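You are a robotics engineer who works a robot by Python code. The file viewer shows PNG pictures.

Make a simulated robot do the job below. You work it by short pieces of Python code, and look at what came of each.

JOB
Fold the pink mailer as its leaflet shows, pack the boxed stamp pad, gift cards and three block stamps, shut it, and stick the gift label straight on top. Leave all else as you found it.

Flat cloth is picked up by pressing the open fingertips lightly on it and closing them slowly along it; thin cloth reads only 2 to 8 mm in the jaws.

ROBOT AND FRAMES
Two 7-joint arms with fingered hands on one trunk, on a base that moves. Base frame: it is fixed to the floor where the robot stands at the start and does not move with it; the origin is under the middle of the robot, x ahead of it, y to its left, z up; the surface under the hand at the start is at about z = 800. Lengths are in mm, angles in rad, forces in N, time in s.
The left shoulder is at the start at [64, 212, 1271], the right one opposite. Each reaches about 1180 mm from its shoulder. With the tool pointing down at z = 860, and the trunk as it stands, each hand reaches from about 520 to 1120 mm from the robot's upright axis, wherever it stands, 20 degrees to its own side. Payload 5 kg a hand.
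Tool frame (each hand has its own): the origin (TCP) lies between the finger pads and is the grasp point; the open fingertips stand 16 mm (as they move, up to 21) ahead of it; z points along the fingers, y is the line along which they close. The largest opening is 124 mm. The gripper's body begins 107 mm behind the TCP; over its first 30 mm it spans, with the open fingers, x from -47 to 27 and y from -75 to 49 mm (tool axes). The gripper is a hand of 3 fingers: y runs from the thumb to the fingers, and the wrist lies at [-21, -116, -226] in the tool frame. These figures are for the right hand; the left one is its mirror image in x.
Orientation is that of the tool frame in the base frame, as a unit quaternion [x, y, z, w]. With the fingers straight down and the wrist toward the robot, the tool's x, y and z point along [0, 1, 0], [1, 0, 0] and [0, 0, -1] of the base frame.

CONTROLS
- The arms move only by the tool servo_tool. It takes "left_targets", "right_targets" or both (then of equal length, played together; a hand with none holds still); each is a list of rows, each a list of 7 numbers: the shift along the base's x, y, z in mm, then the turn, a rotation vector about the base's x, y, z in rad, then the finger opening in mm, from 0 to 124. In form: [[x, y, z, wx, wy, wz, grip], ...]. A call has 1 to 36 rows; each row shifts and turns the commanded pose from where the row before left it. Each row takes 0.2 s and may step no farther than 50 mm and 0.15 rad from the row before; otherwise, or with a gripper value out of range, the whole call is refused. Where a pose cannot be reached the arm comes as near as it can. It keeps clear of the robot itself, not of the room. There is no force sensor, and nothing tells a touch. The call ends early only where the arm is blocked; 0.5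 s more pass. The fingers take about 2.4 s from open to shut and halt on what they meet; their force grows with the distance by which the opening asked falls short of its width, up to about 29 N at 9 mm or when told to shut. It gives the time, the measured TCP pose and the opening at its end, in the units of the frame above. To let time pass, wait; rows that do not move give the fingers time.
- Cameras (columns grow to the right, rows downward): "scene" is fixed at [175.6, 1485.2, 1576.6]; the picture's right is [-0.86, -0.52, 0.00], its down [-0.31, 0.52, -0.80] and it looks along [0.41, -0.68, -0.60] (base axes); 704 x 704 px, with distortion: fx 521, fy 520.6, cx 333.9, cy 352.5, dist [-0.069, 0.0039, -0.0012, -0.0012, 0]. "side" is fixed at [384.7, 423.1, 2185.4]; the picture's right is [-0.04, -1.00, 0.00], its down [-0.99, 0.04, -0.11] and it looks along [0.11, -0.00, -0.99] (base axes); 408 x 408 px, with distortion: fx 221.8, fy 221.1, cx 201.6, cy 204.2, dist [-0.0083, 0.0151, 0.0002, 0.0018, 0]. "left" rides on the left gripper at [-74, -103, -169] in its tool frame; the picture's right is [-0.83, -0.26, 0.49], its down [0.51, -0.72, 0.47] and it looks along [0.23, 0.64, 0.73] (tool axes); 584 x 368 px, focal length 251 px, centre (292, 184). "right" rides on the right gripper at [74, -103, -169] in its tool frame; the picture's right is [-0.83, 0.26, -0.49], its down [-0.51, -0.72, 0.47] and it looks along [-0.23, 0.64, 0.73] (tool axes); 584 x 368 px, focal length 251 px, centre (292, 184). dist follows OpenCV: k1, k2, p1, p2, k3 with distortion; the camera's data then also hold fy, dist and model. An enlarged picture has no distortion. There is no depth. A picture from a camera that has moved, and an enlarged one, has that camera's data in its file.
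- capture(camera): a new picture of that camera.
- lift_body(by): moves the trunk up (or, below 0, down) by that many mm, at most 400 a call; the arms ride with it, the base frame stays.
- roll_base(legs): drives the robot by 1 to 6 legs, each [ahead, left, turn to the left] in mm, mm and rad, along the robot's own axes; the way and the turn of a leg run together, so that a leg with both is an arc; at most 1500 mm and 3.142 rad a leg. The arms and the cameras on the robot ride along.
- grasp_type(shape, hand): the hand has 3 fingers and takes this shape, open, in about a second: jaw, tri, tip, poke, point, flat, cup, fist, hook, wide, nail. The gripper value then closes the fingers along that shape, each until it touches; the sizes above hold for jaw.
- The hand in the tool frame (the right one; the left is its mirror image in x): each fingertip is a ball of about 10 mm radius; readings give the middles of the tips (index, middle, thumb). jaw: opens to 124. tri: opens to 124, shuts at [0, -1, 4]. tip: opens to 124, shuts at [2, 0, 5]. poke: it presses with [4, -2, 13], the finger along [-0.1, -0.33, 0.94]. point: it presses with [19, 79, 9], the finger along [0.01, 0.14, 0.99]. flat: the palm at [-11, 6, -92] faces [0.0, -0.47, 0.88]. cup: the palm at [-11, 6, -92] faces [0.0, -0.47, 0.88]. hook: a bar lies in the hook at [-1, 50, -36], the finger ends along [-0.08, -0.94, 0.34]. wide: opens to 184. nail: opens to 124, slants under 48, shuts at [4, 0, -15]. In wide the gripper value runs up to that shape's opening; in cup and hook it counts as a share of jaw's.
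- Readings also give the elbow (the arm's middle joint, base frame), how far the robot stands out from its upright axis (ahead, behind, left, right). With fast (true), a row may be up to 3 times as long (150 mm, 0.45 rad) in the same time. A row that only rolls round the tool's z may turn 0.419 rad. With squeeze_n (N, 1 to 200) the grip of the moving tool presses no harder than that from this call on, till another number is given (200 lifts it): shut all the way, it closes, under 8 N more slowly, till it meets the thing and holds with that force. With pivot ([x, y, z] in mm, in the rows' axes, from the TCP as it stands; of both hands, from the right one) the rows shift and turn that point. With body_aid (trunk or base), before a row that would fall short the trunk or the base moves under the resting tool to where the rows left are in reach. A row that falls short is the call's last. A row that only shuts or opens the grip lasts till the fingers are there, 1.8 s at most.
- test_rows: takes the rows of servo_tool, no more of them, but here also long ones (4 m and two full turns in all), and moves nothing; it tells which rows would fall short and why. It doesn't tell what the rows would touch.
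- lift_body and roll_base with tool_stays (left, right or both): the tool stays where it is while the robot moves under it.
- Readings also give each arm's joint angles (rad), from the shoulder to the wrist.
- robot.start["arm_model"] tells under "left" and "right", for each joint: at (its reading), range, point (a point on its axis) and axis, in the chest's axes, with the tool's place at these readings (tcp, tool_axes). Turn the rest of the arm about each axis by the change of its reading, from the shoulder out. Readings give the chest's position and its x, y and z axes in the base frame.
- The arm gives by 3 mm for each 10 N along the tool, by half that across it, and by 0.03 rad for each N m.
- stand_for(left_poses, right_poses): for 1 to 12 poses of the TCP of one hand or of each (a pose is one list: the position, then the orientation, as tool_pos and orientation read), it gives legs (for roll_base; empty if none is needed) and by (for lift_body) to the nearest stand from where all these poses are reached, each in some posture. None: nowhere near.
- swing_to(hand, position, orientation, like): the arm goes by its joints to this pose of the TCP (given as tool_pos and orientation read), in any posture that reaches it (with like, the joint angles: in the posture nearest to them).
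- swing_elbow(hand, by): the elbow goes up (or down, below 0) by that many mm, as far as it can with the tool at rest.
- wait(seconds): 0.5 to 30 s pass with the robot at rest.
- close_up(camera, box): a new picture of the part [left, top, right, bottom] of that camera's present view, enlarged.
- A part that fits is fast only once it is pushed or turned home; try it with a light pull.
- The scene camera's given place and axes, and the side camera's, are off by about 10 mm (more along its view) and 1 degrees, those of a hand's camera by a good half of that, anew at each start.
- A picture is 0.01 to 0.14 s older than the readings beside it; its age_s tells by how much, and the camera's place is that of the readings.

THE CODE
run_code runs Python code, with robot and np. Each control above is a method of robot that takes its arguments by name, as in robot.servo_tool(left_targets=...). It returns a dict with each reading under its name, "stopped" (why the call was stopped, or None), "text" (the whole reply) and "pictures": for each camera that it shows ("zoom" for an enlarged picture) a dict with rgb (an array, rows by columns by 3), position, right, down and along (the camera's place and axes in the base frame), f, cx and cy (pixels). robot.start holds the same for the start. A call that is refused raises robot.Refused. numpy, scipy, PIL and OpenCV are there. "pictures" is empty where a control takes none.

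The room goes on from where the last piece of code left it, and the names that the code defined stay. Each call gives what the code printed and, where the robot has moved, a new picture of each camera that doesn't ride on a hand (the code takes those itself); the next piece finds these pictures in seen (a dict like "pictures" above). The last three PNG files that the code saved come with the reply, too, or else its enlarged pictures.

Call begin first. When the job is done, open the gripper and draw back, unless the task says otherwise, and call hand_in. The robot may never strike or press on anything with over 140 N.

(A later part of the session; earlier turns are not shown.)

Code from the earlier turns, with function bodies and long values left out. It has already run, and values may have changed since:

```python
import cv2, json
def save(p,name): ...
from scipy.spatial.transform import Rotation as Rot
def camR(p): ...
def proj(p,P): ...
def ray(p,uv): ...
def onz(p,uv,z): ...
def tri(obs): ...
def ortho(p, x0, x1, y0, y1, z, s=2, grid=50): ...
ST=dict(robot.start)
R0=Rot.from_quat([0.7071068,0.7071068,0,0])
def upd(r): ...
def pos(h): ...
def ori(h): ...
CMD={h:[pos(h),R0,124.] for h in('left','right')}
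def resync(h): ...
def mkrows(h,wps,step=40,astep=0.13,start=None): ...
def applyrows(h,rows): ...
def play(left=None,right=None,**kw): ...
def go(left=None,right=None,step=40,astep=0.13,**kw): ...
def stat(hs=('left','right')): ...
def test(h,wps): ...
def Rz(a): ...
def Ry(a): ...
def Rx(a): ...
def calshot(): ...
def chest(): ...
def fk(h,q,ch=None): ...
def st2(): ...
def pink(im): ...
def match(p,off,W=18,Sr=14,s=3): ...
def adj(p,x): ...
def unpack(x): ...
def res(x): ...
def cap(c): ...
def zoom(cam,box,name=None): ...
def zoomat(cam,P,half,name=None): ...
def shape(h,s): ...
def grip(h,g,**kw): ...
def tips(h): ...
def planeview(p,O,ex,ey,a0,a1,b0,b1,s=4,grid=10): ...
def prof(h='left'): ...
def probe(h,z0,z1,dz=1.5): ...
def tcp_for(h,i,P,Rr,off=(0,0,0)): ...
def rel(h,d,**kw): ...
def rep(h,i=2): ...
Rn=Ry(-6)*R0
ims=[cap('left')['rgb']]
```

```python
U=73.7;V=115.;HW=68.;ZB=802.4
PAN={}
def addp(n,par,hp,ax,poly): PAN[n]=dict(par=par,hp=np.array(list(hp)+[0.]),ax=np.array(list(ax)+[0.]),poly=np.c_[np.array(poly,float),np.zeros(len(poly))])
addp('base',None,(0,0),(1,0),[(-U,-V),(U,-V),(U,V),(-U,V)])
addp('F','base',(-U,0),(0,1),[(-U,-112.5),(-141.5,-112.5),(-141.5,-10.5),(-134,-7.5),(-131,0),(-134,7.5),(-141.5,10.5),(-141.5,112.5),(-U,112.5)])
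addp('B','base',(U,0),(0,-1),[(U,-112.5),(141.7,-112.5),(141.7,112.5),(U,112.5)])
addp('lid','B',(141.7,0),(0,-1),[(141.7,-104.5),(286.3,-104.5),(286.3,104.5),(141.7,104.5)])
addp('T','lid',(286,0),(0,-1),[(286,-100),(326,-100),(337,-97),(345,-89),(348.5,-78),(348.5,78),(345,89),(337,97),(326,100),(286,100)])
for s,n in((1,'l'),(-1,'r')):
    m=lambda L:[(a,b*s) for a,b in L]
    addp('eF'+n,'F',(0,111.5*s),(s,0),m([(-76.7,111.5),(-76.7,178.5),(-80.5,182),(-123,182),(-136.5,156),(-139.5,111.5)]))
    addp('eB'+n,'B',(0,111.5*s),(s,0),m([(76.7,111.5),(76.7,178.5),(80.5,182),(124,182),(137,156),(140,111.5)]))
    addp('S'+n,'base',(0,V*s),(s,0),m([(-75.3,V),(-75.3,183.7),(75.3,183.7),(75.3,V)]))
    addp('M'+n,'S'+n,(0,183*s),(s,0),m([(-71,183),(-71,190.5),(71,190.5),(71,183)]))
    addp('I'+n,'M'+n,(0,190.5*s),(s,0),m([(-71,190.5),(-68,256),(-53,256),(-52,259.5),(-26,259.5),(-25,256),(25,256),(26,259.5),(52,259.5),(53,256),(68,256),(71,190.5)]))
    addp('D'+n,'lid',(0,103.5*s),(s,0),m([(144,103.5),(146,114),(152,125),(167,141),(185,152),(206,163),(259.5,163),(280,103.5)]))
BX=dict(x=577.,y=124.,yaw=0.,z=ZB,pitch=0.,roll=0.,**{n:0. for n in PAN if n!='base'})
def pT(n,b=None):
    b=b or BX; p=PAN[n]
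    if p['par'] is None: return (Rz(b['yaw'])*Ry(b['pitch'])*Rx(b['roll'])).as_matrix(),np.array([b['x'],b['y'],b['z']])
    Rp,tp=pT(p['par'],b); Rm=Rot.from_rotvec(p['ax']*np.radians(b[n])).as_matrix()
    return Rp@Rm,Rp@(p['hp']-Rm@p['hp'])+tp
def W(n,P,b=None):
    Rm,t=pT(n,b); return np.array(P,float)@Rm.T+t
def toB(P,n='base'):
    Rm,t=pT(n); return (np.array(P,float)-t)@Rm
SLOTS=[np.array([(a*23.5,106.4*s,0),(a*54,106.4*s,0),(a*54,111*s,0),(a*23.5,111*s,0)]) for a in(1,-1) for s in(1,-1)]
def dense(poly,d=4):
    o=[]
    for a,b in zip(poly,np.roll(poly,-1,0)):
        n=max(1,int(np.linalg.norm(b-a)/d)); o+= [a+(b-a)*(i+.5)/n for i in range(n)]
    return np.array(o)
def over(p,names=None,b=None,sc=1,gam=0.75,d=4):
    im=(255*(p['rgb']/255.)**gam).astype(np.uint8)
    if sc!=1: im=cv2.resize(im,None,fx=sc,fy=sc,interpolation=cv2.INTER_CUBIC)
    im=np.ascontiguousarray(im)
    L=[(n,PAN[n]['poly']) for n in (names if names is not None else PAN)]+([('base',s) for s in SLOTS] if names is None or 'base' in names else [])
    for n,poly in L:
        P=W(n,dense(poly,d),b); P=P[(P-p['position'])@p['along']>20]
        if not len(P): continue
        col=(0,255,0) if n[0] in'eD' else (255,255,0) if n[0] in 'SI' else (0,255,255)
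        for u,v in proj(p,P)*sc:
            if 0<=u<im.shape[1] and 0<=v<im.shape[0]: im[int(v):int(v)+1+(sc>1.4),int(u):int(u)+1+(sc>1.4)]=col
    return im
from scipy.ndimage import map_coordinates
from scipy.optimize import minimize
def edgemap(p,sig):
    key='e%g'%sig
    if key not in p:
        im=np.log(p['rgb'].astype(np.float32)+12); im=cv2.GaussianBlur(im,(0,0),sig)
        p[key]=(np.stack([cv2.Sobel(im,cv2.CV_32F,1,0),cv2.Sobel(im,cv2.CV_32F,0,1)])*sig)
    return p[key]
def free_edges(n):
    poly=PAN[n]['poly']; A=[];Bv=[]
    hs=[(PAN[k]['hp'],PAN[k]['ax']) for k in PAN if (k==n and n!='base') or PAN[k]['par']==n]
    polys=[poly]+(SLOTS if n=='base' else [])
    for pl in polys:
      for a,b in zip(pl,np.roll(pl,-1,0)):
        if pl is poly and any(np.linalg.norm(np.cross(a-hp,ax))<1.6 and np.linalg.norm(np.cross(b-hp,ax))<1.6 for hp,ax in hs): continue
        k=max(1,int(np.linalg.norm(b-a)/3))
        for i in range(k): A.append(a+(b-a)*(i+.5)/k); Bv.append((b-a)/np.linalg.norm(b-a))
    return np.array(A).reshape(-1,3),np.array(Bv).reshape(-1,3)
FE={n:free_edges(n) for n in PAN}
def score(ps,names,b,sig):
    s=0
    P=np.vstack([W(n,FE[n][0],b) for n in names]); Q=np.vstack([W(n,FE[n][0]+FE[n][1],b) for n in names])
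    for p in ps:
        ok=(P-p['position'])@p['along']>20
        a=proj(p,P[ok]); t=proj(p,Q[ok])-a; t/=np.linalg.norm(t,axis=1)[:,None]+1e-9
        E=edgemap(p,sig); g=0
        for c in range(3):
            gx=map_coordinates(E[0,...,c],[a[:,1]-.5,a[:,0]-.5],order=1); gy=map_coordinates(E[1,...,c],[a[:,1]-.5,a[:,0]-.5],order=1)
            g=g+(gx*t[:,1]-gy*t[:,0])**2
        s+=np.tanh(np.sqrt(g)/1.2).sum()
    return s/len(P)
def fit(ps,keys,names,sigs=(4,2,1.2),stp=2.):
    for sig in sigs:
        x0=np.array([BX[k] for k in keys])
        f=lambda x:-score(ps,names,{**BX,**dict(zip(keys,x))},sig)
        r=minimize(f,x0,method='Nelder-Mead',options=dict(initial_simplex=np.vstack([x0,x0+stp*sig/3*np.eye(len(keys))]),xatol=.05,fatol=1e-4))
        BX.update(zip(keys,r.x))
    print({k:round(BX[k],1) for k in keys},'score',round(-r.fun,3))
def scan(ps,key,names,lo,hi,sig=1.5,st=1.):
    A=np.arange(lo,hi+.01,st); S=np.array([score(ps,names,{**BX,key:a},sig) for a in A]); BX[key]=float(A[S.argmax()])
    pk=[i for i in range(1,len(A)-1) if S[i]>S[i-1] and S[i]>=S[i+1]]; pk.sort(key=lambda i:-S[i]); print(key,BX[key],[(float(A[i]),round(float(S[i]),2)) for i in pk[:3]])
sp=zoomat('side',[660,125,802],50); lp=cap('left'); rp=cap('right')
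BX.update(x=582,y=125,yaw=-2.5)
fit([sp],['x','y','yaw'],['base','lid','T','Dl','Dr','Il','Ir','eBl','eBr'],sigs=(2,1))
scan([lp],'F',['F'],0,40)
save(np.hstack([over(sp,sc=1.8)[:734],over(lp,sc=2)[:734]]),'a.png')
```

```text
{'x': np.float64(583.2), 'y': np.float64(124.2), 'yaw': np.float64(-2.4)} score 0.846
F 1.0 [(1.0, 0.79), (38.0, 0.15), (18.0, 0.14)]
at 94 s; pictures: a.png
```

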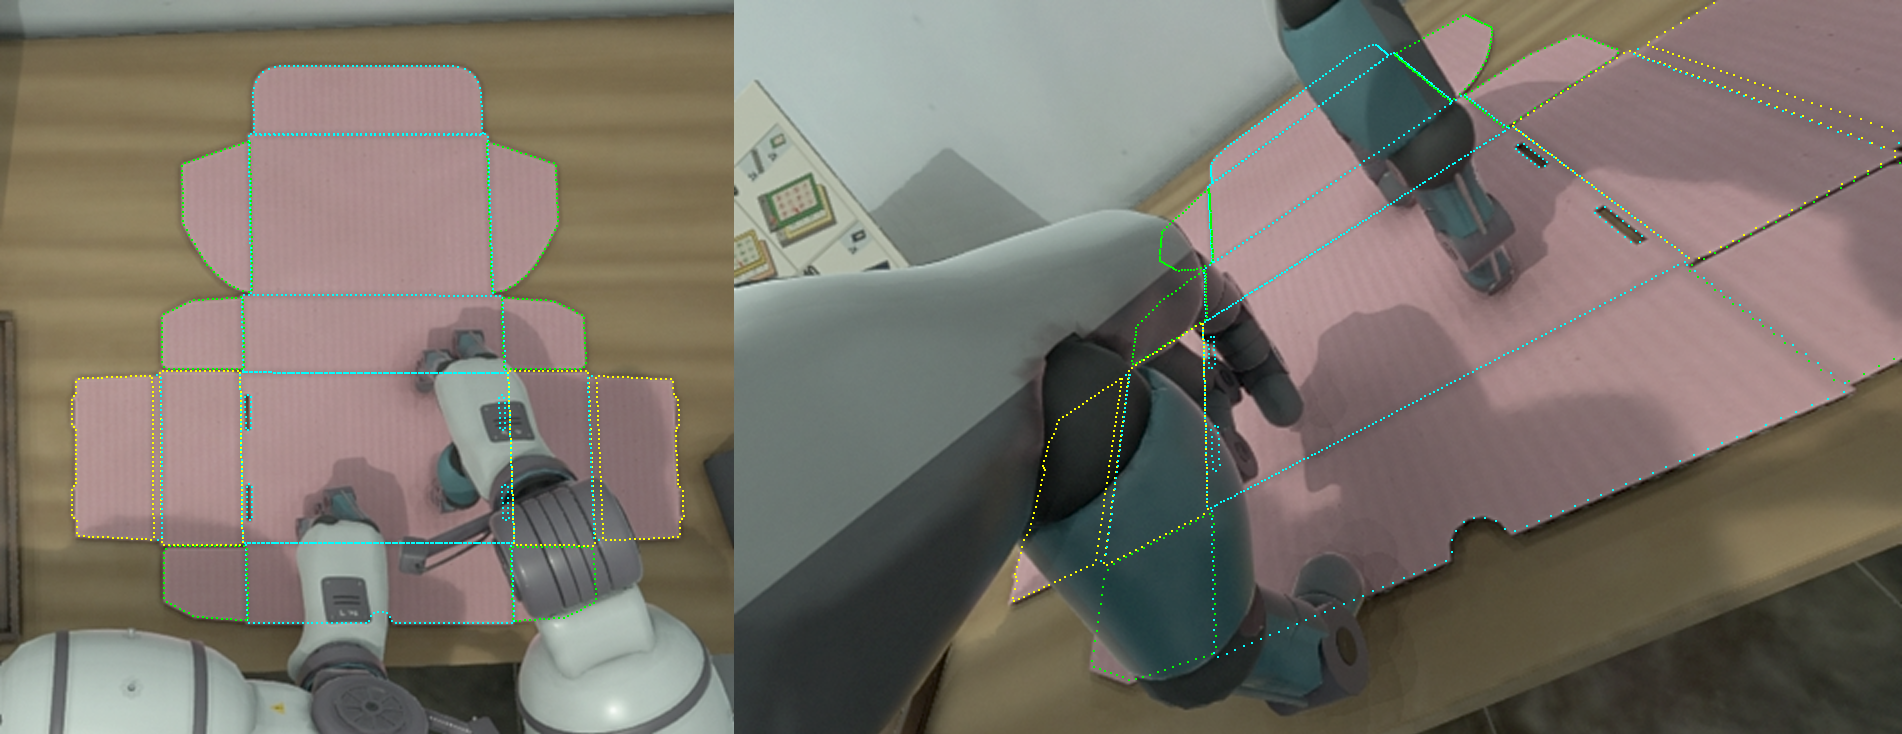

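```python
rel('left',[-15,0,5]); grip('left',44); print(ST['left_fingertips'],ST['left_finger_gap'])
Rn=Ry(-3)*R0
go(left=[(tcp_for('left',2,[426,175,825],Rn),Rn),(tcp_for('left',2,[426,175,809.5],Rn),Rn)],step=10); rep('left')
ims=[];ps=[]
for k in range(4):
    rel('left',[3.5,0,0]); rep('left')
    if k in(3,): ps.append(zoomat('left',[442,145,803],70))
for d in ([0.5,0,4],[0.5,0,4],[0.5,0,4]):
    rel('left',d); rep('left')
    ps.append(zoomat('left',[442,145,803],70))
sp=zoomat('side',[660,125,802],50)
fit([sp],['x','y','yaw'],['base','lid','T','Dl','Dr','Il','Ir','eBl','eBr'],sigs=(2,1))
BX['F']=0
ims=[over(p,['F'],d=1.5) for p in ps]
save(np.vstack([np.hstack(ims[:2]),np.hstack(ims[2:])]),'a.png')
```

```text
[[-2.8, 31.9, -14.5], [12.7, -3.8, -55.8], [-2.1, -32.3, -16.4]] 43.9
[459.1 177.1 794.8] err [ 1.4 -1.2  2. ] tip [427.3 173.8 811.4] [-2.1, -32.3, -16.4]
[462.6 177.1 794.8] err [0.4 0.6 1.4] tip [429.8 175.7 810.8] [-2.1, -32.3, -16.4]
[466.1 177.1 794.8] err [-1.8 -0.7  1.2] tip [431.1 174.4 810.6] [-2.1, -32.3, -16.4]
[469.6 177.1 794.8] err [-1.1 -0.2  1.7] tip [435.3 174.9 811.1] [-2.1, -32.3, -16.4]
[473.1 177.1 794.8] err [-2.2 -0.4  2.8] tip [436.6 173.6 811.6] [-3.2, -33.4, -15.9]
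[473.6 177.1 798.8] err [ 0.8 -0.8  1.5] tip [440.1 173.3 814.4] [-3.0, -33.5, -16.0]
[474.1 177.1 802.8] err [ 0.5 -1.4  1.8] tip [440.3 172.7 818.7] [-3.0, -33.5, -16.0]
[474.6 177.1 806.8] err [-0.4 -1.   0.9] tip [439.9 173.1 821.9] [-3.0, -33.5, -16.0]
{'x': np.float64(588.4), 'y': np.float64(123.5), 'yaw': np.float64(-4.0)} score 0.852
at 102 s; pictures: scene, side, a.png
```

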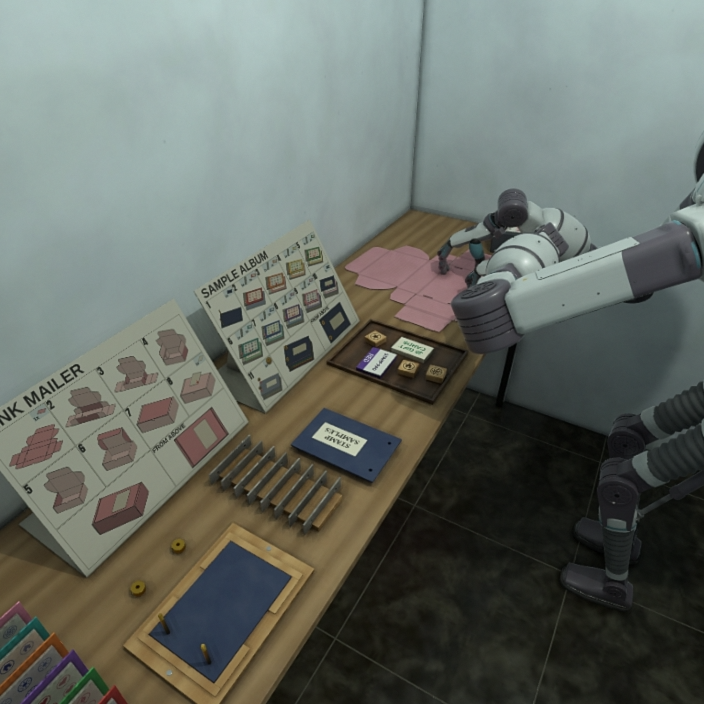

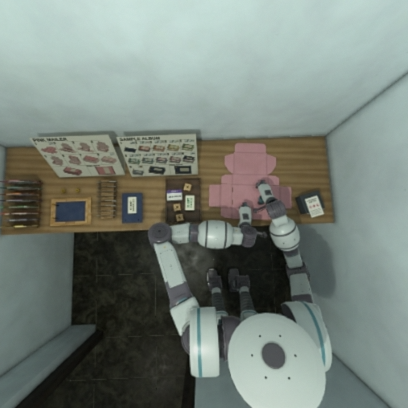

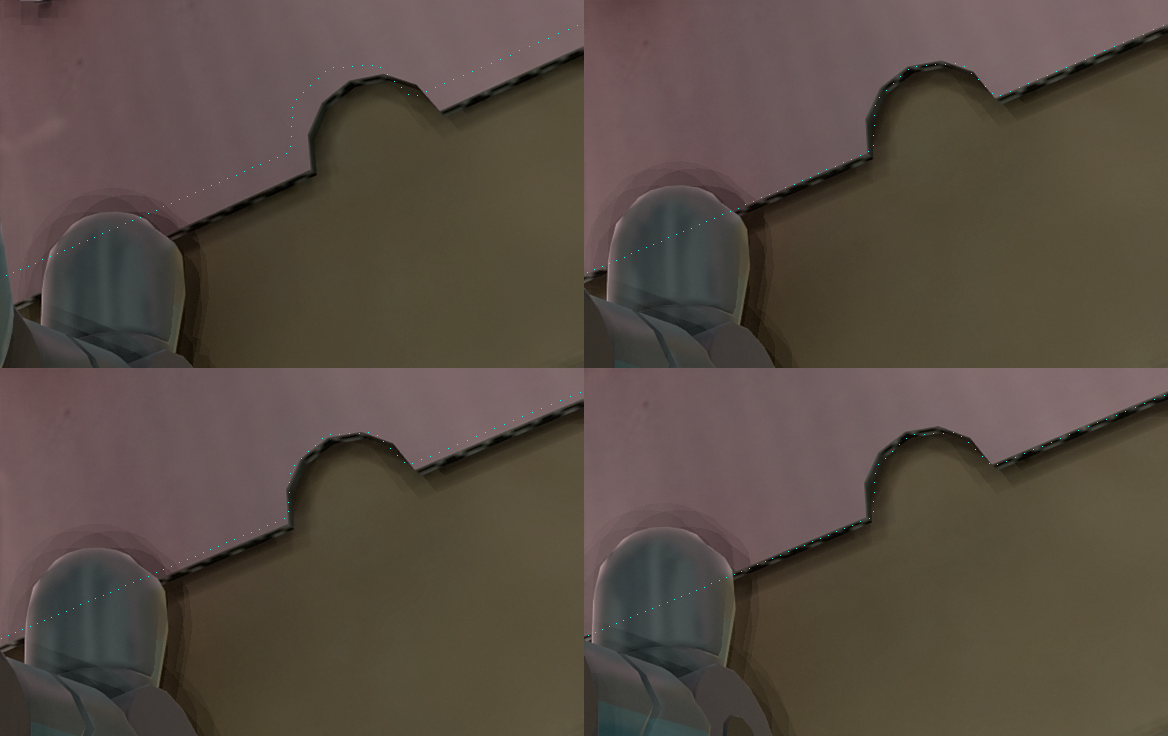

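```python
go(left=[([450,200,880],),([470,400,950],R0)])
def fitflat(names=['base','lid','T','Dl','Dr','Il','Ir','eBl','eBr','F','eFl','eFr']):
    sp=zoomat('side',[BX['x']+70,BX['y'],802],54)
    fit([sp],['x','y','yaw'],names,sigs=(4,2,1)); return sp
sp=fitflat()
go(right=[([595,70,816.5],)]); rel('right',[-20,0,0],step=5); rep('right',0)
sp=fitflat()
save(ortho(sp,340,950,-200,450,801,1.4,25),'b.png')
```

```text
{'x': np.float64(588.7), 'y': np.float64(123.7), 'yaw': np.float64(-4.1)} score 0.807
[575.   70.  816.5] err [0.7 0.4 3.2] tip [624.5  77.9 815. ] [7.5, 48.8, 4.9]
{'x': np.float64(588.7), 'y': np.float64(123.7), 'yaw': np.float64(-4.1)} score 0.795
at 106 s; pictures: scene, side, b.png
```

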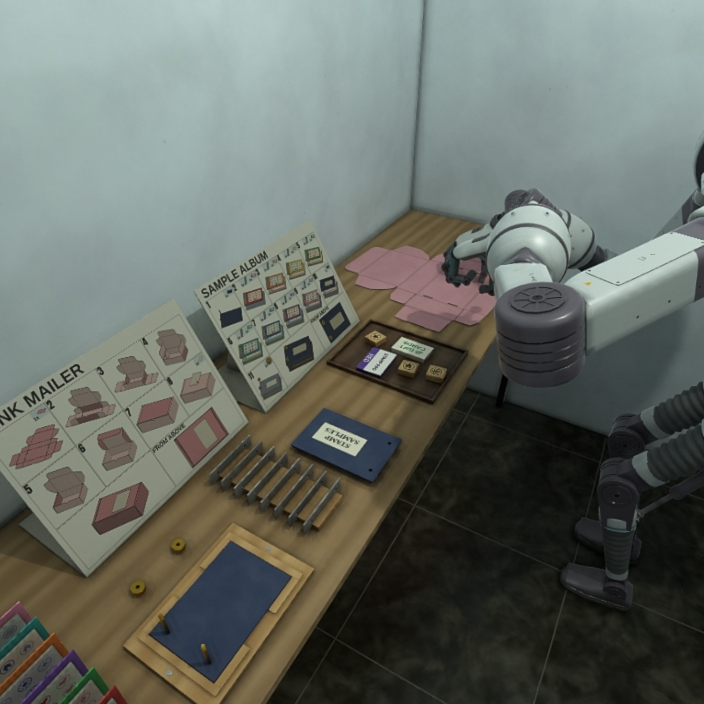

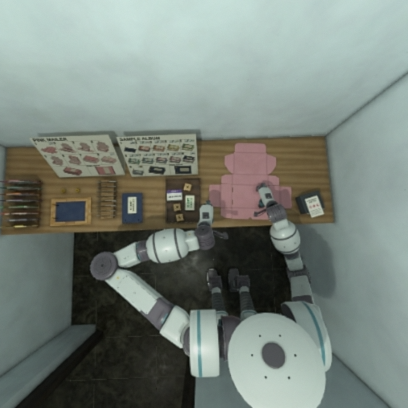

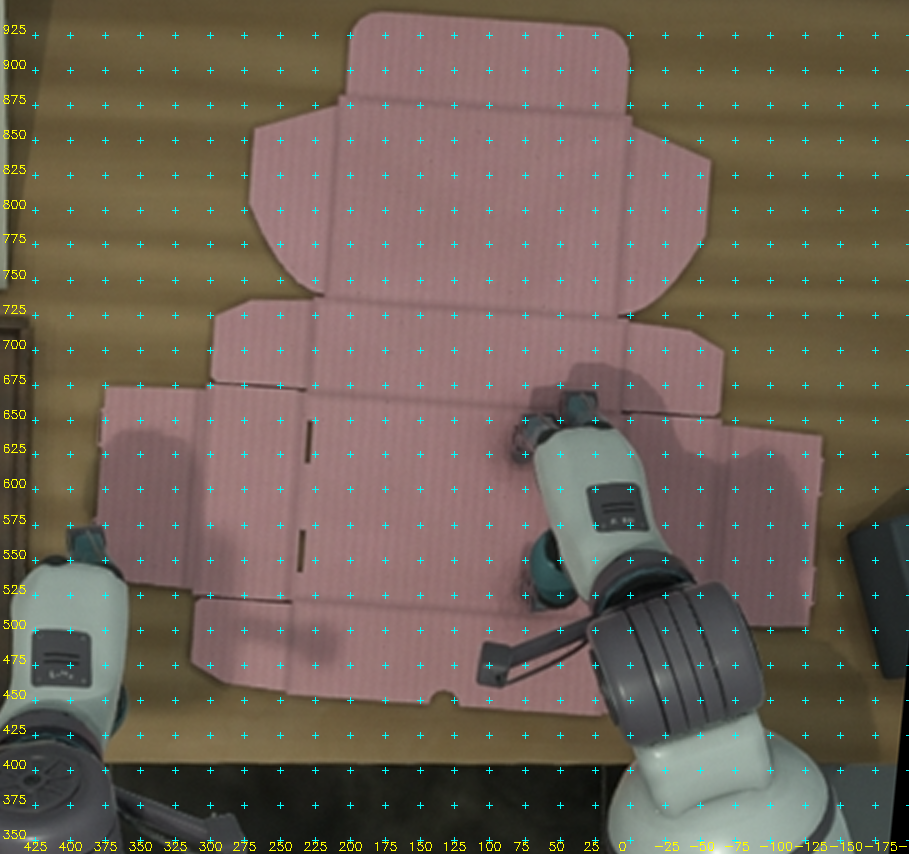

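```python
rel('right',[0,0,50]); shape('right','wide'); CMD['right'][2]=184; grip('right',184); print(ST['right_fingertips'])
go(right=[([660,110,830],R0)])
probe('right',799,791,2)
rel('right',[-20,0,0],step=5); rep('right',0)
sp=fitflat()
save(ortho(sp,340,950,-200,450,801,1.4,25),'b.png')
```

```text
[[9.2, 101.2, -18.3], [-15.8, 101.7, -17.6], [-0.2, -102.5, -18.9]]
799.0 [-0.2 -0.3 -0.7] [816.6 815.9 818. ] [[9.2, 101.2, -18.3], [-15.8, 101.7, -17.6], [0.5, -102.7, -19.7]]
797.0 [-0.3  0.1 -0.6] [814.4 813.7 816.4] [[9.2, 101.2, -18.3], [-15.8, 101.7, -17.6], [0.5, -102.7, -19.7]]
795.0 [0.5 0.2 0.3] [813.6 812.9 815. ] [[9.2, 101.2, -18.3], [-15.8, 101.7, -17.6], [0.5, -102.7, -19.7]]
793.0 [-0.3  1.3  1. ] [812.7 812.5 813.3] [[9.2, 101.2, -18.3], [-15.4, 102.1, -18.1], [0.5, -102.7, -19.7]]
791.0 [-0.4  1.4  2.5] [812.5 813.3 812.5] [[9.2, 101.2, -18.3], [-16.4, 102.4, -19.1], [0.5, -102.7, -19.7]]
[640. 110. 791.] err [0.1 0.3 2.4] tip [741.2 119.6 812.3] [9.2, 101.2, -18.3]
{'x': np.float64(584.3), 'y': np.float64(123.7), 'yaw': np.float64(-4.1)} score 0.799
at 113 s; pictures: scene, side, b.png
```

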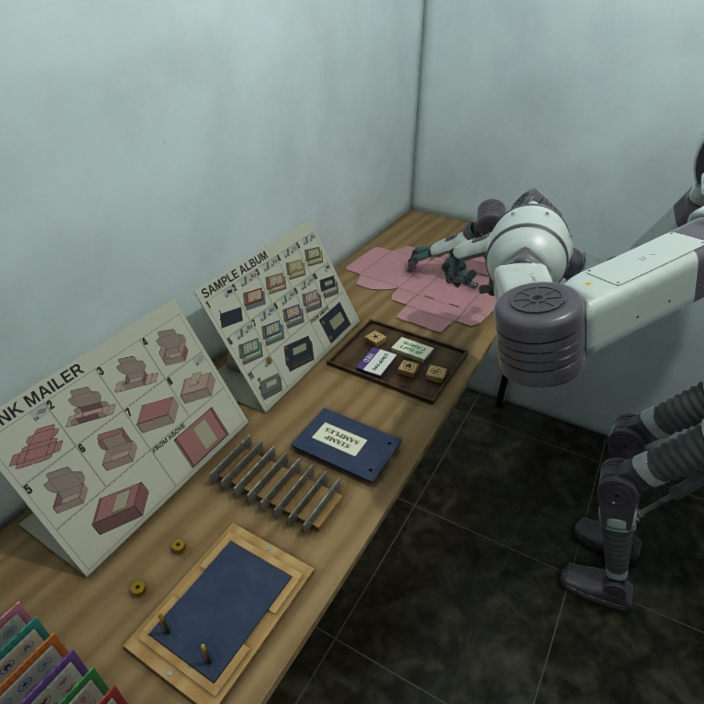

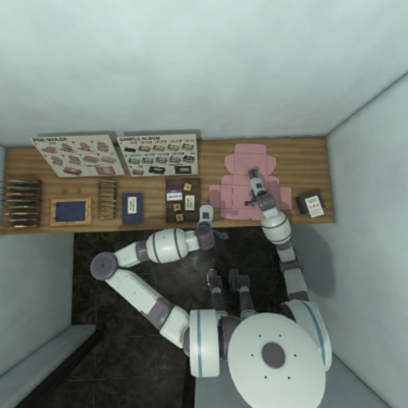

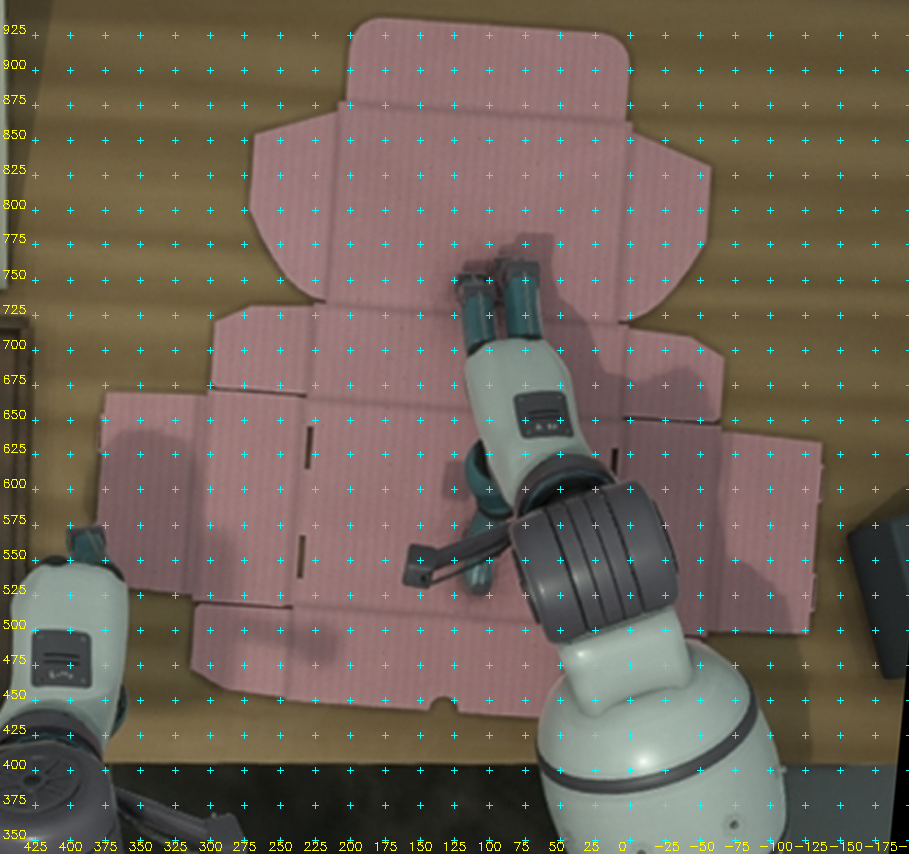

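```python
rel('right',[0,0,70]); shape('right','point'); print(ST['right_fingertips'],ST['right_finger_gap'],CMD['right'][2])
Rp=Ry(-15)*R0
Pc=W('base',[-10,15,0])
print(test('right',[(tcp_for('right',0,Pc+[0,0,40],Rp),Rp),(tcp_for('right',0,Pc+[-100,0,10],Rp),Rp)]))
print(np.round(Rp.apply(np.array(ST['right_fingertips'])-ST['right_fingertips'][0])))
```

```text
[[18.7, 82.6, -2.4], [-12.2, -9.8, -63.6], [22.9, 40.2, -32.8]] 0.4 0.4
every row is in reach
right fingertips at the last pose, as now bent (base frame): [[475.0, 140.0, 813.0], [370.0, 108.0, 846.0], [426.0, 144.0, 830.0]]
[[   0.    0.    0.]
 [-105.  -31.   35.]
 [ -49.    4.   18.]]
at 116 s; pictures: scene, side
```

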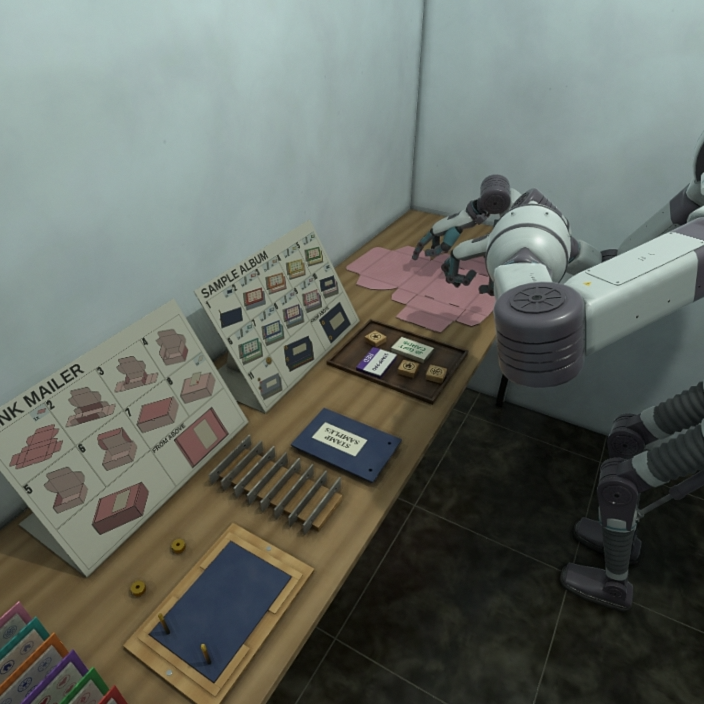

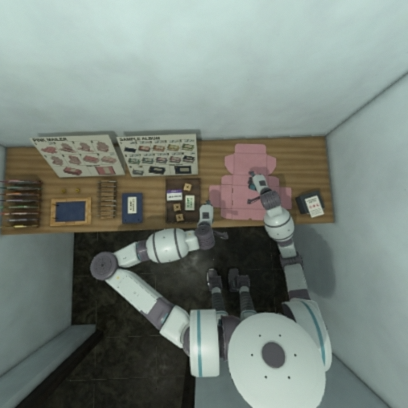

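```python
Pc=W('base',[10,15,0])
go(right=[(tcp_for('right',0,Pc+[0,0,45],Rp),Rp)])
go(right=[(tcp_for('right',0,Pc+[0,0,8],Rp),Rp)],step=10); rep('right',0)
rel('right',[-30,0,0],step=6); rep('right',0)
sp=fitflat()
save(ortho(sp,340,950,-200,450,801,1.4,25),'b.png')
```

```text
[521.1 119.2 790.1] err [-1.   0.   0.1] tip [594.7 137.8 811.1] [19.0, 77.4, -0.9]
[491.1 119.2 790.1] err [ 0.  -1.1 -0.3] tip [567.1 136.  810.8] [18.2, 78.8, -0.2]
{'x': np.float64(580.0), 'y': np.float64(123.3), 'yaw': np.float64(-3.9)} score 0.849
at 120 s; pictures: scene, side, b.png
```

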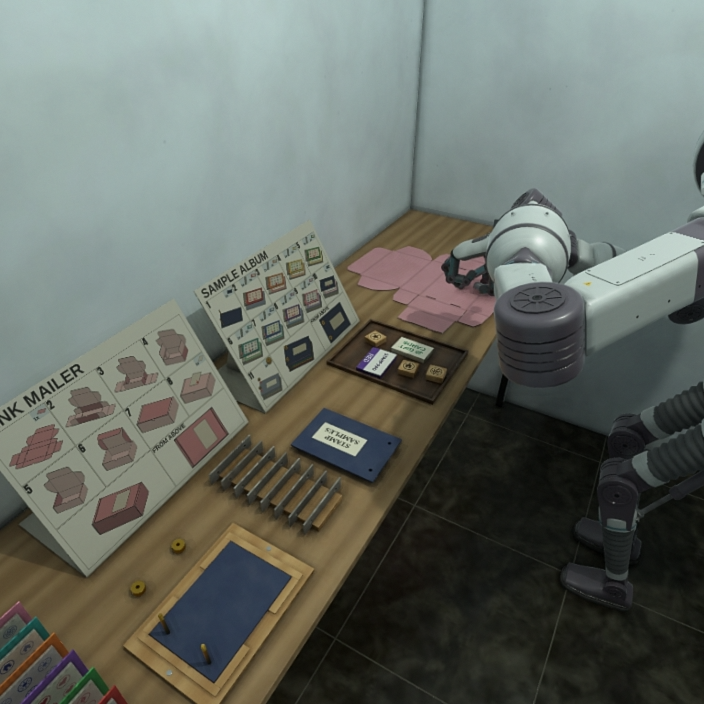

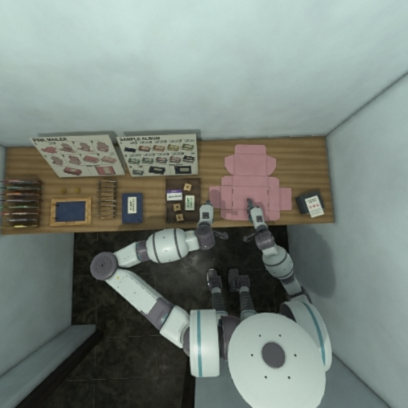

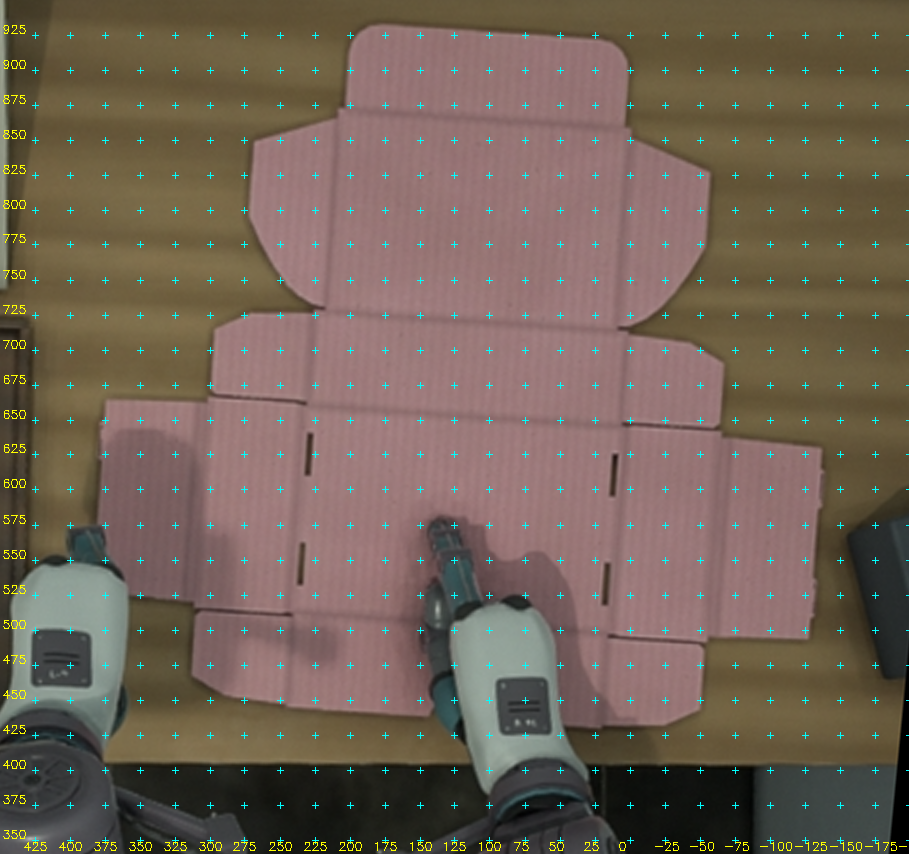

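```python
rel('right',[0,0,-3]); rep('right',0)
rel('right',[-25,0,0],step=5); rep('right',0)
sp=fitflat()
save(ortho(sp,340,950,-200,450,801,1.4,25),'b.png'); st2()
```

```text
[491.1 119.2 787.1] err [-0.5 -0.2  2.1] tip [567.  137.8 810.1] [19.2, 79.1, -0.1]
[466.1 119.2 787.1] err [-0.4 -1.4  3.5] tip [540.  136.  811.1] [18.6, 77.0, 0.4]
{'x': np.float64(561.9), 'y': np.float64(124.4), 'yaw': np.float64(-3.5)} score 0.819
left t 121.7 pos [471.2 398.  950.9] err [ 1.2 -2.   0.9] aerr [ 0. -0.  0.] gap 43.4 q [1.642, 1.011, -1.447, 2.417, 0.677, -1.482, 1.415]
right t 121.7 pos [465.7 117.8 790.6] err [-0.4 -1.4  3.5] aerr [ 0.005 -0.012 -0.004] gap 119.1 q [0.286, 0.386, -0.394, 2.311, -0.178, -1.225, 0.586]
elb [244.0, 850.1, 1173.5] [-54.7, -128.9, 819.0] [644.0, 260.0, 677.0, 464.0]
at 122 s; pictures: scene, side, b.png
```

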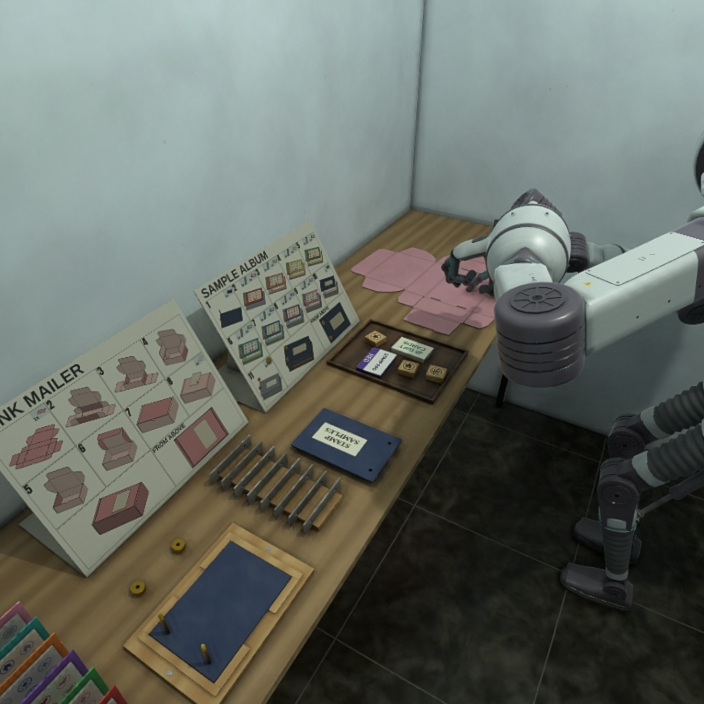

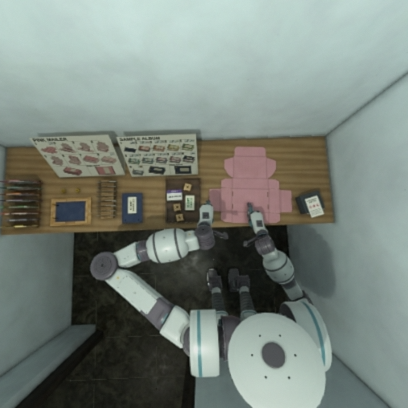

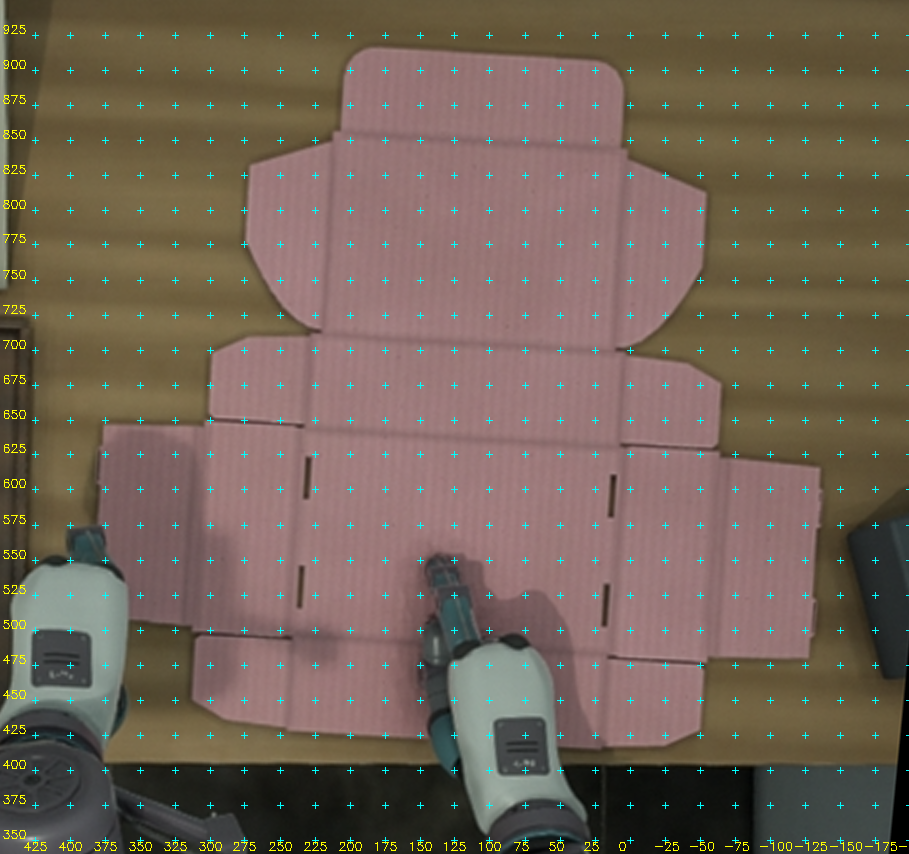

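```python
rel('right',[0,0,25])
Pc=W('base',[50,30,0])
go(right=[(tcp_for('right',0,Pc+[0,0,30],Rp),Rp)])
p=tcp_for('right',0,Pc,Rp); p[2]=787.3
go(right=[(p,)],step=10); rep('right',0)
rel('right',[-45,3,0],step=5); rep('right',0); BX['x']-=38
sp=fitflat()
dx=486-BX['x']; rel('right',[dx,2,0],step=5); rep('right',0); BX['x']+=dx*0.9
sp=fitflat()
save(ortho(sp,300,900,-200,450,801,1.4,25),'b.png'); st2()
sd=cap('side'); print(onz(sd,[[197,321],[250,321]],0))
```

```text
[539.1 132.7 787.3] err [0.4 1.3 2.1] tip [615.9 151.7 810.8] [18.2, 79.2, -0.2]
[494.1 135.7 787.3] err [ 2.  -0.5  0.9] tip [571.6 153.  810.1] [18.3, 78.5, -0.4]
{'x': np.float64(535.5), 'y': np.float64(123.9), 'yaw': np.float64(-1.2)} score 0.834
[444.6 137.7 787.3] err [1.  1.6 1.4] tip [520.1 157.9 809.9] [19.1, 77.3, 0.0]
{'x': np.float64(507.9), 'y': np.float64(123.2), 'yaw': np.float64(2.6)} score 0.826
left t 129.8 pos [471.2 399.1 952. ] err [ 1.2 -0.9  2. ] aerr [ 0. -0.  0.] gap 43.4 q [1.641, 1.011, -1.449, 2.417, 0.675, -1.48, 1.415]
right t 129.8 pos [445.6 139.3 788.7] err [1.  1.6 1.4] aerr [ 0.005 -0.015 -0.005] gap 118.9 q [0.251, 0.356, -0.428, 2.335, -0.243, -1.23, 0.595]
elb [244.0, 850.1, 1173.5] [-71.6, -114.1, 819.5] [643.0, 260.0, 677.0, 450.0]
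[[-440.48936836  515.95343945    0.        ]
 [-457.70761965   25.89540698    0.        ]]
at 130 s; pictures: scene, side, b.png
```

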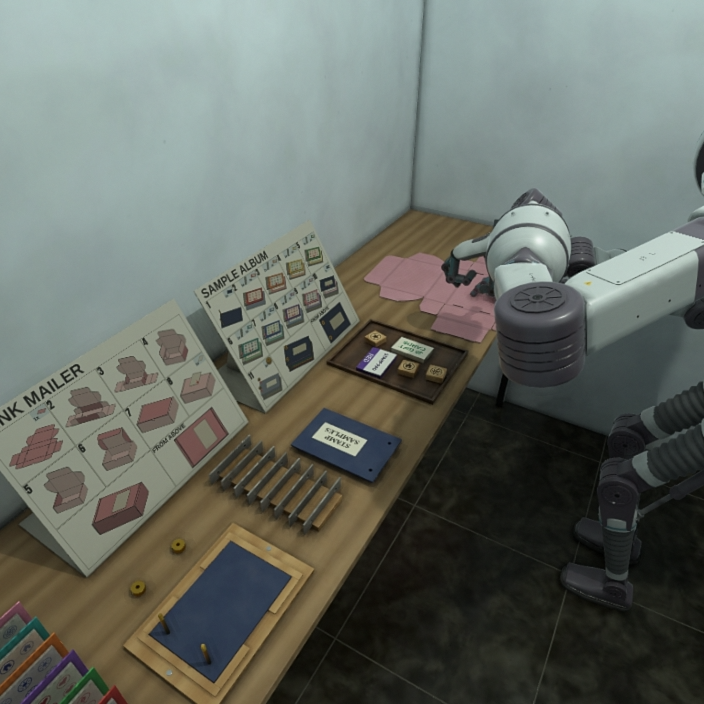

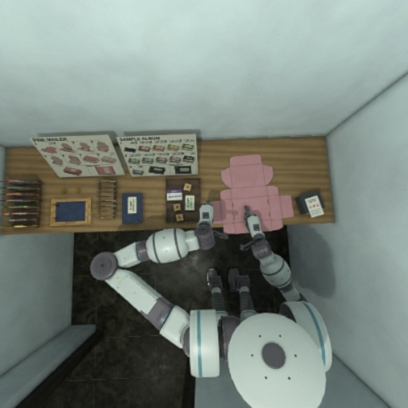

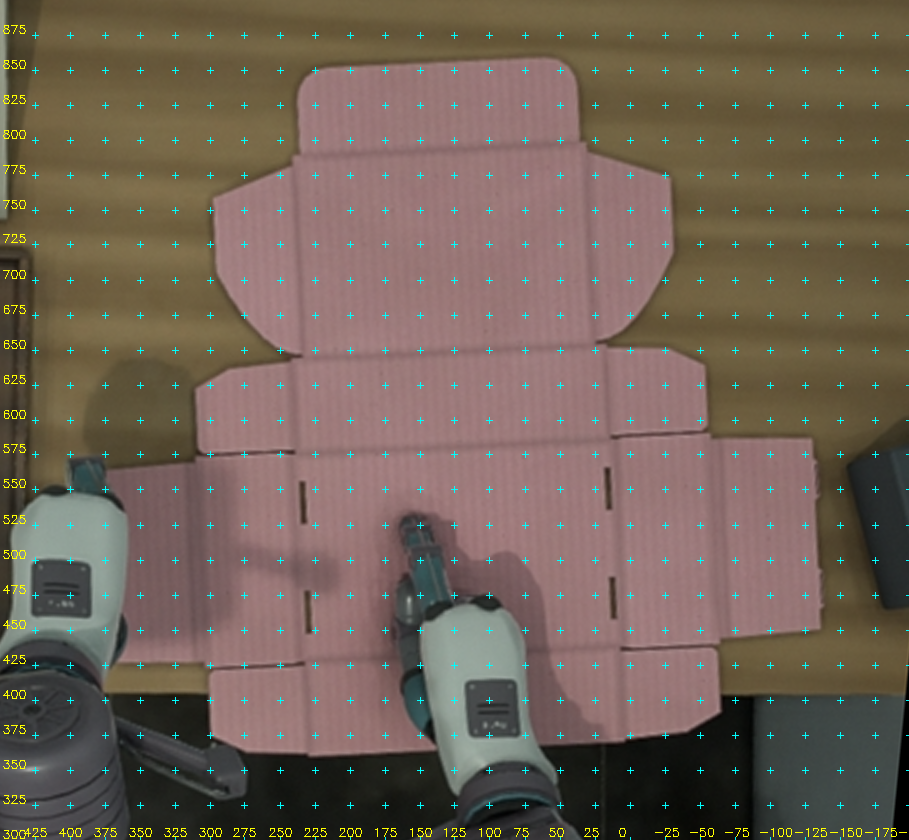

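```python
rel('right',[0,0,25])
Pc=W('base',[50,-25,0])
go(right=[(tcp_for('right',0,Pc+[0,0,30],Rp),Rp)])
p=tcp_for('right',0,Pc,Rp); p[2]=786.3
go(right=[(p,)],step=10); rep('right',0)
rel('right',[-27,0,0],step=5); rep('right',0); BX['x']-=20; BX['yaw']=1
sp=fitflat()
rel('right',[0,0,70]); shape('right','jaw'); grip('right',80)
Pc=W('base',[62,-62,0])
go(right=[(Pc+[0,0,50],R0)]); go(right=[([Pc[0],Pc[1],815],)],step=12); rep('right',0)
sp=fitflat()
grip('left',55); print(ST['left_fingertips'])
def ballF(th,v=45,rho=55,off=11.6):
    return W('F',[-U-rho,v,-off],{**BX,'F':th})
Rh=Ry(-30)*R0
TH=np.array([-1.5,-38,-9.8])
def tcp_t(P,Rr,T): return np.array(P,float)-Rr.apply(T)
print(test('left',[(tcp_t(ballF(0)+[-40,0,100],Rh,TH),Rh),(tcp_t(ballF(0)+[-40,0,-6],Rh,TH),Rh)]+[(tcp_t(ballF(t),Rh,TH),Rh) for t in (0,45,90,135)]))
```

```text
[484.4  82.3 786.3] err [-2.4  1.5  2.6] tip [558. 101. 811.] [17.6, 79.1, -0.8]
[457.4  82.3 786.3] err [0.4 0.3 2.4] tip [533.4 101.5 810.5] [19.5, 78.5, -0.4]
{'x': np.float64(489.0), 'y': np.float64(125.4), 'yaw': np.float64(1.2)} score 0.826
[552.3  64.7 815. ] err [-1.   1.3  3.8] tip [601.8  75.2 813.6] [9.5, 50.4, 5.3]
{'x': np.float64(489.5), 'y': np.float64(125.8), 'yaw': np.float64(1.0)} score 0.752
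[[-2.1, 37.3, -9.3], [12.6, -4.6, -55.6], [-1.6, -38.1, -11.3]]
left hand would fall short: row 1 (row 1: joint 4 at its end (1 is at the shoulder); short by 174.0 mm and 0.349 rad; another posture of the arm reaches the last pose; with body_aid the robot looks for a place from which the rows are in reach)
left fingertips at the last pose, as now bent (base frame): [[511.0, 169.0, 887.0], [452.0, 184.0, 907.0], [445.0, 170.0, 852.0]]
at 141 s; pictures: scene, side, 315_zoom.png, 322_zoom.png
```

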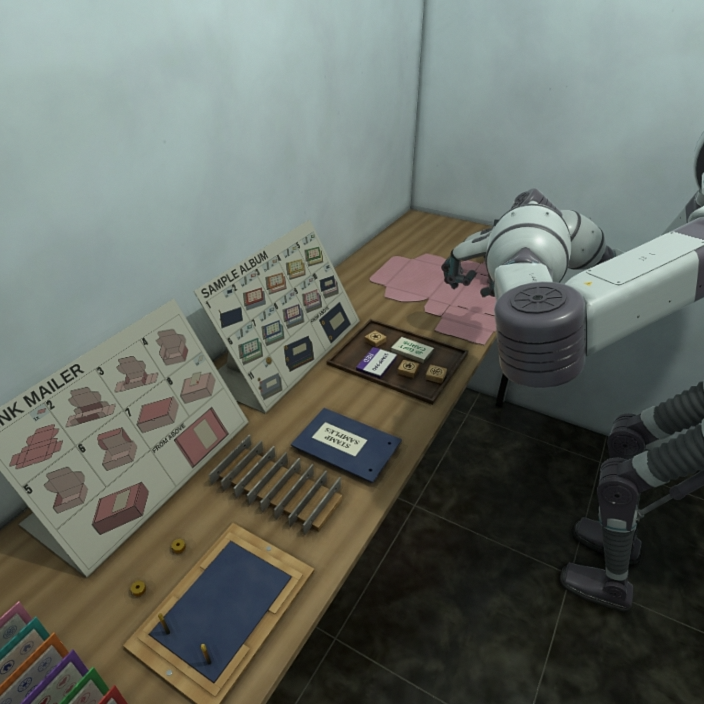

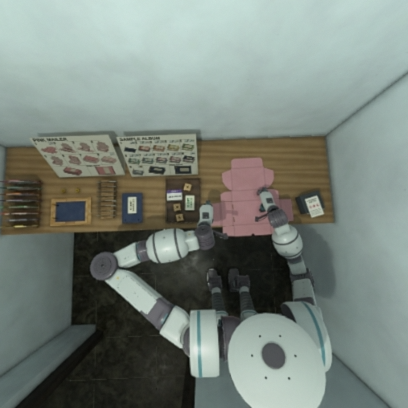

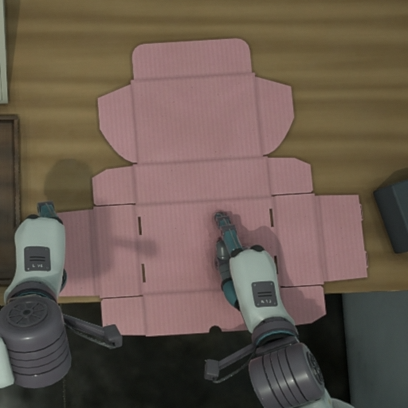

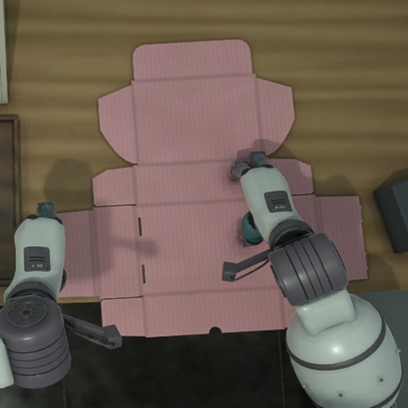

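```python
rel('right',[0,0,60])
r=upd(robot.lift_body(by=90,tool_stays='both')); print(r['text'])
r=upd(robot.roll_base(legs=[[-45,0,0]],tool_stays='both')); st2(); print(ST['robot x, y, heading'],ST['chest position'],ST['chest axes'])
def sync(h,n=4):
    # estimate the commanded pose from a few noisy readings in free air
    P=[];Q=[]
    for i in range(n):
        d=[0.0,0,0.6*(1 if i%2==0 else -1)]
        upd(robot.servo_tool(**{h+'_targets':[d+[0,0,0,float(CMD[h][2])]]})); P.append(pos(h)-([0,0,0.6] if i%2==0 else [0,0,0])); Q.append(ori(h).as_quat())
    CMD[h][0]=np.mean(P,0); CMD[h][1]=Rot.from_quat(Q).mean()
sync('left');sync('right'); st2()
print(test('left',[(tcp_t(ballF(0)+[-40,0,100],Rh,TH),Rh),(tcp_t(ballF(0)+[-40,0,-6],Rh,TH),Rh)]+[(tcp_t(ballF(t),Rh,TH),Rh) for t in (0,45,90,135)]))
```

```text
t: 144.2
left_tool_pos: [471.5, 400.0, 950.7]
left_orientation: [0.706, 0.708, -0.003, -0.001]
left_finger_gap: 55.0
left_shape: nail
left_fingertips: [[-2.1, 37.3, -9.3], [12.6, -4.6, -55.6], [-2.4, -37.8, -9.9]]
left_joint angles: [1.379, 0.953, -1.632, 2.22, 0.541, -1.29, 1.45]
left_elbow: [210.3, 833.3, 1256.7]
right_tool_pos: [552.0, 64.2, 874.3]
right_orientation: [0.709, 0.705, 0.0, 0.0]
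right_finger_gap: 79.9
right_shape: jaw
right_fingertips: [[9.5, 50.4, 5.3], [-16.4, 49.1, 5.3], [-0.2, -51.0, 4.3]]
right_joint angles: [0.41, 0.407, -0.344, 1.951, 0.208, -1.422, 0.461]
right_elbow: [61.6, -139.9, 943.2]
trunk travel left (down, up): [-552.0, 11.0]
robot x, y, heading: [-86.6, 251.8, -0.006]
stands out: [730.0, 260.0, 659.0, 476.0]
chest position: [-94.6, 250.0, 1371.1]
chest axes: [[0.9852, -0.0003, -0.1712], [0.0003, 1.0, -0.0001], [0.1712, 0.0, 0.9852]]
left t 146.1 pos [470.7 399.7 951.5] err [ 0.7 -0.3  1.5] aerr [0.001 0.004 0.003] gap 55.0 q [1.389, 0.911, -1.618, 2.11, 0.581, -1.243, 1.395]
right t 146.1 pos [552.   64.  874.6] err [-0.3 -0.7 -0.4] aerr [ 0.    -0.    -0.006] gap 79.9 q [0.485, 0.379, -0.356, 1.829, 0.22, -1.388, 0.431]
elb [182.1, 818.9, 1259.8] [52.0, -125.7, 954.7] [775.0, 260.0, 645.0, 463.0]
[-132.2, 251.6, -0.001] [-142.1, 251.8, 1372.8] [[0.9868, -0.0003, -0.1619], [0.0003, 1.0, 0.0], [0.1619, 0.0, 0.9868]]
left t 149.5 pos [472.  400.8 950.5] err [0.  0.6 0.4] aerr [0. 0. 0.] gap 55.0 q [1.389, 0.911, -1.618, 2.11, 0.581, -1.243, 1.395]
right t 149.5 pos [551.4  64.7 874.2] err [-0.4  0.2 -0. ] aerr [0.    0.001 0.   ] gap 79.9 q [0.485, 0.379, -0.356, 1.829, 0.22, -1.388, 0.431]
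elb [182.1, 818.9, 1259.8] [51.8, -123.5, 953.7] [775.0, 260.0, 645.0, 463.0]
every row is in reach
left fingertips at the last pose, as now bent (base frame): [[511.0, 169.0, 887.0], [451.0, 184.0, 907.0], [445.0, 169.0, 850.0]]
at 149 s; pictures: scene, side
```

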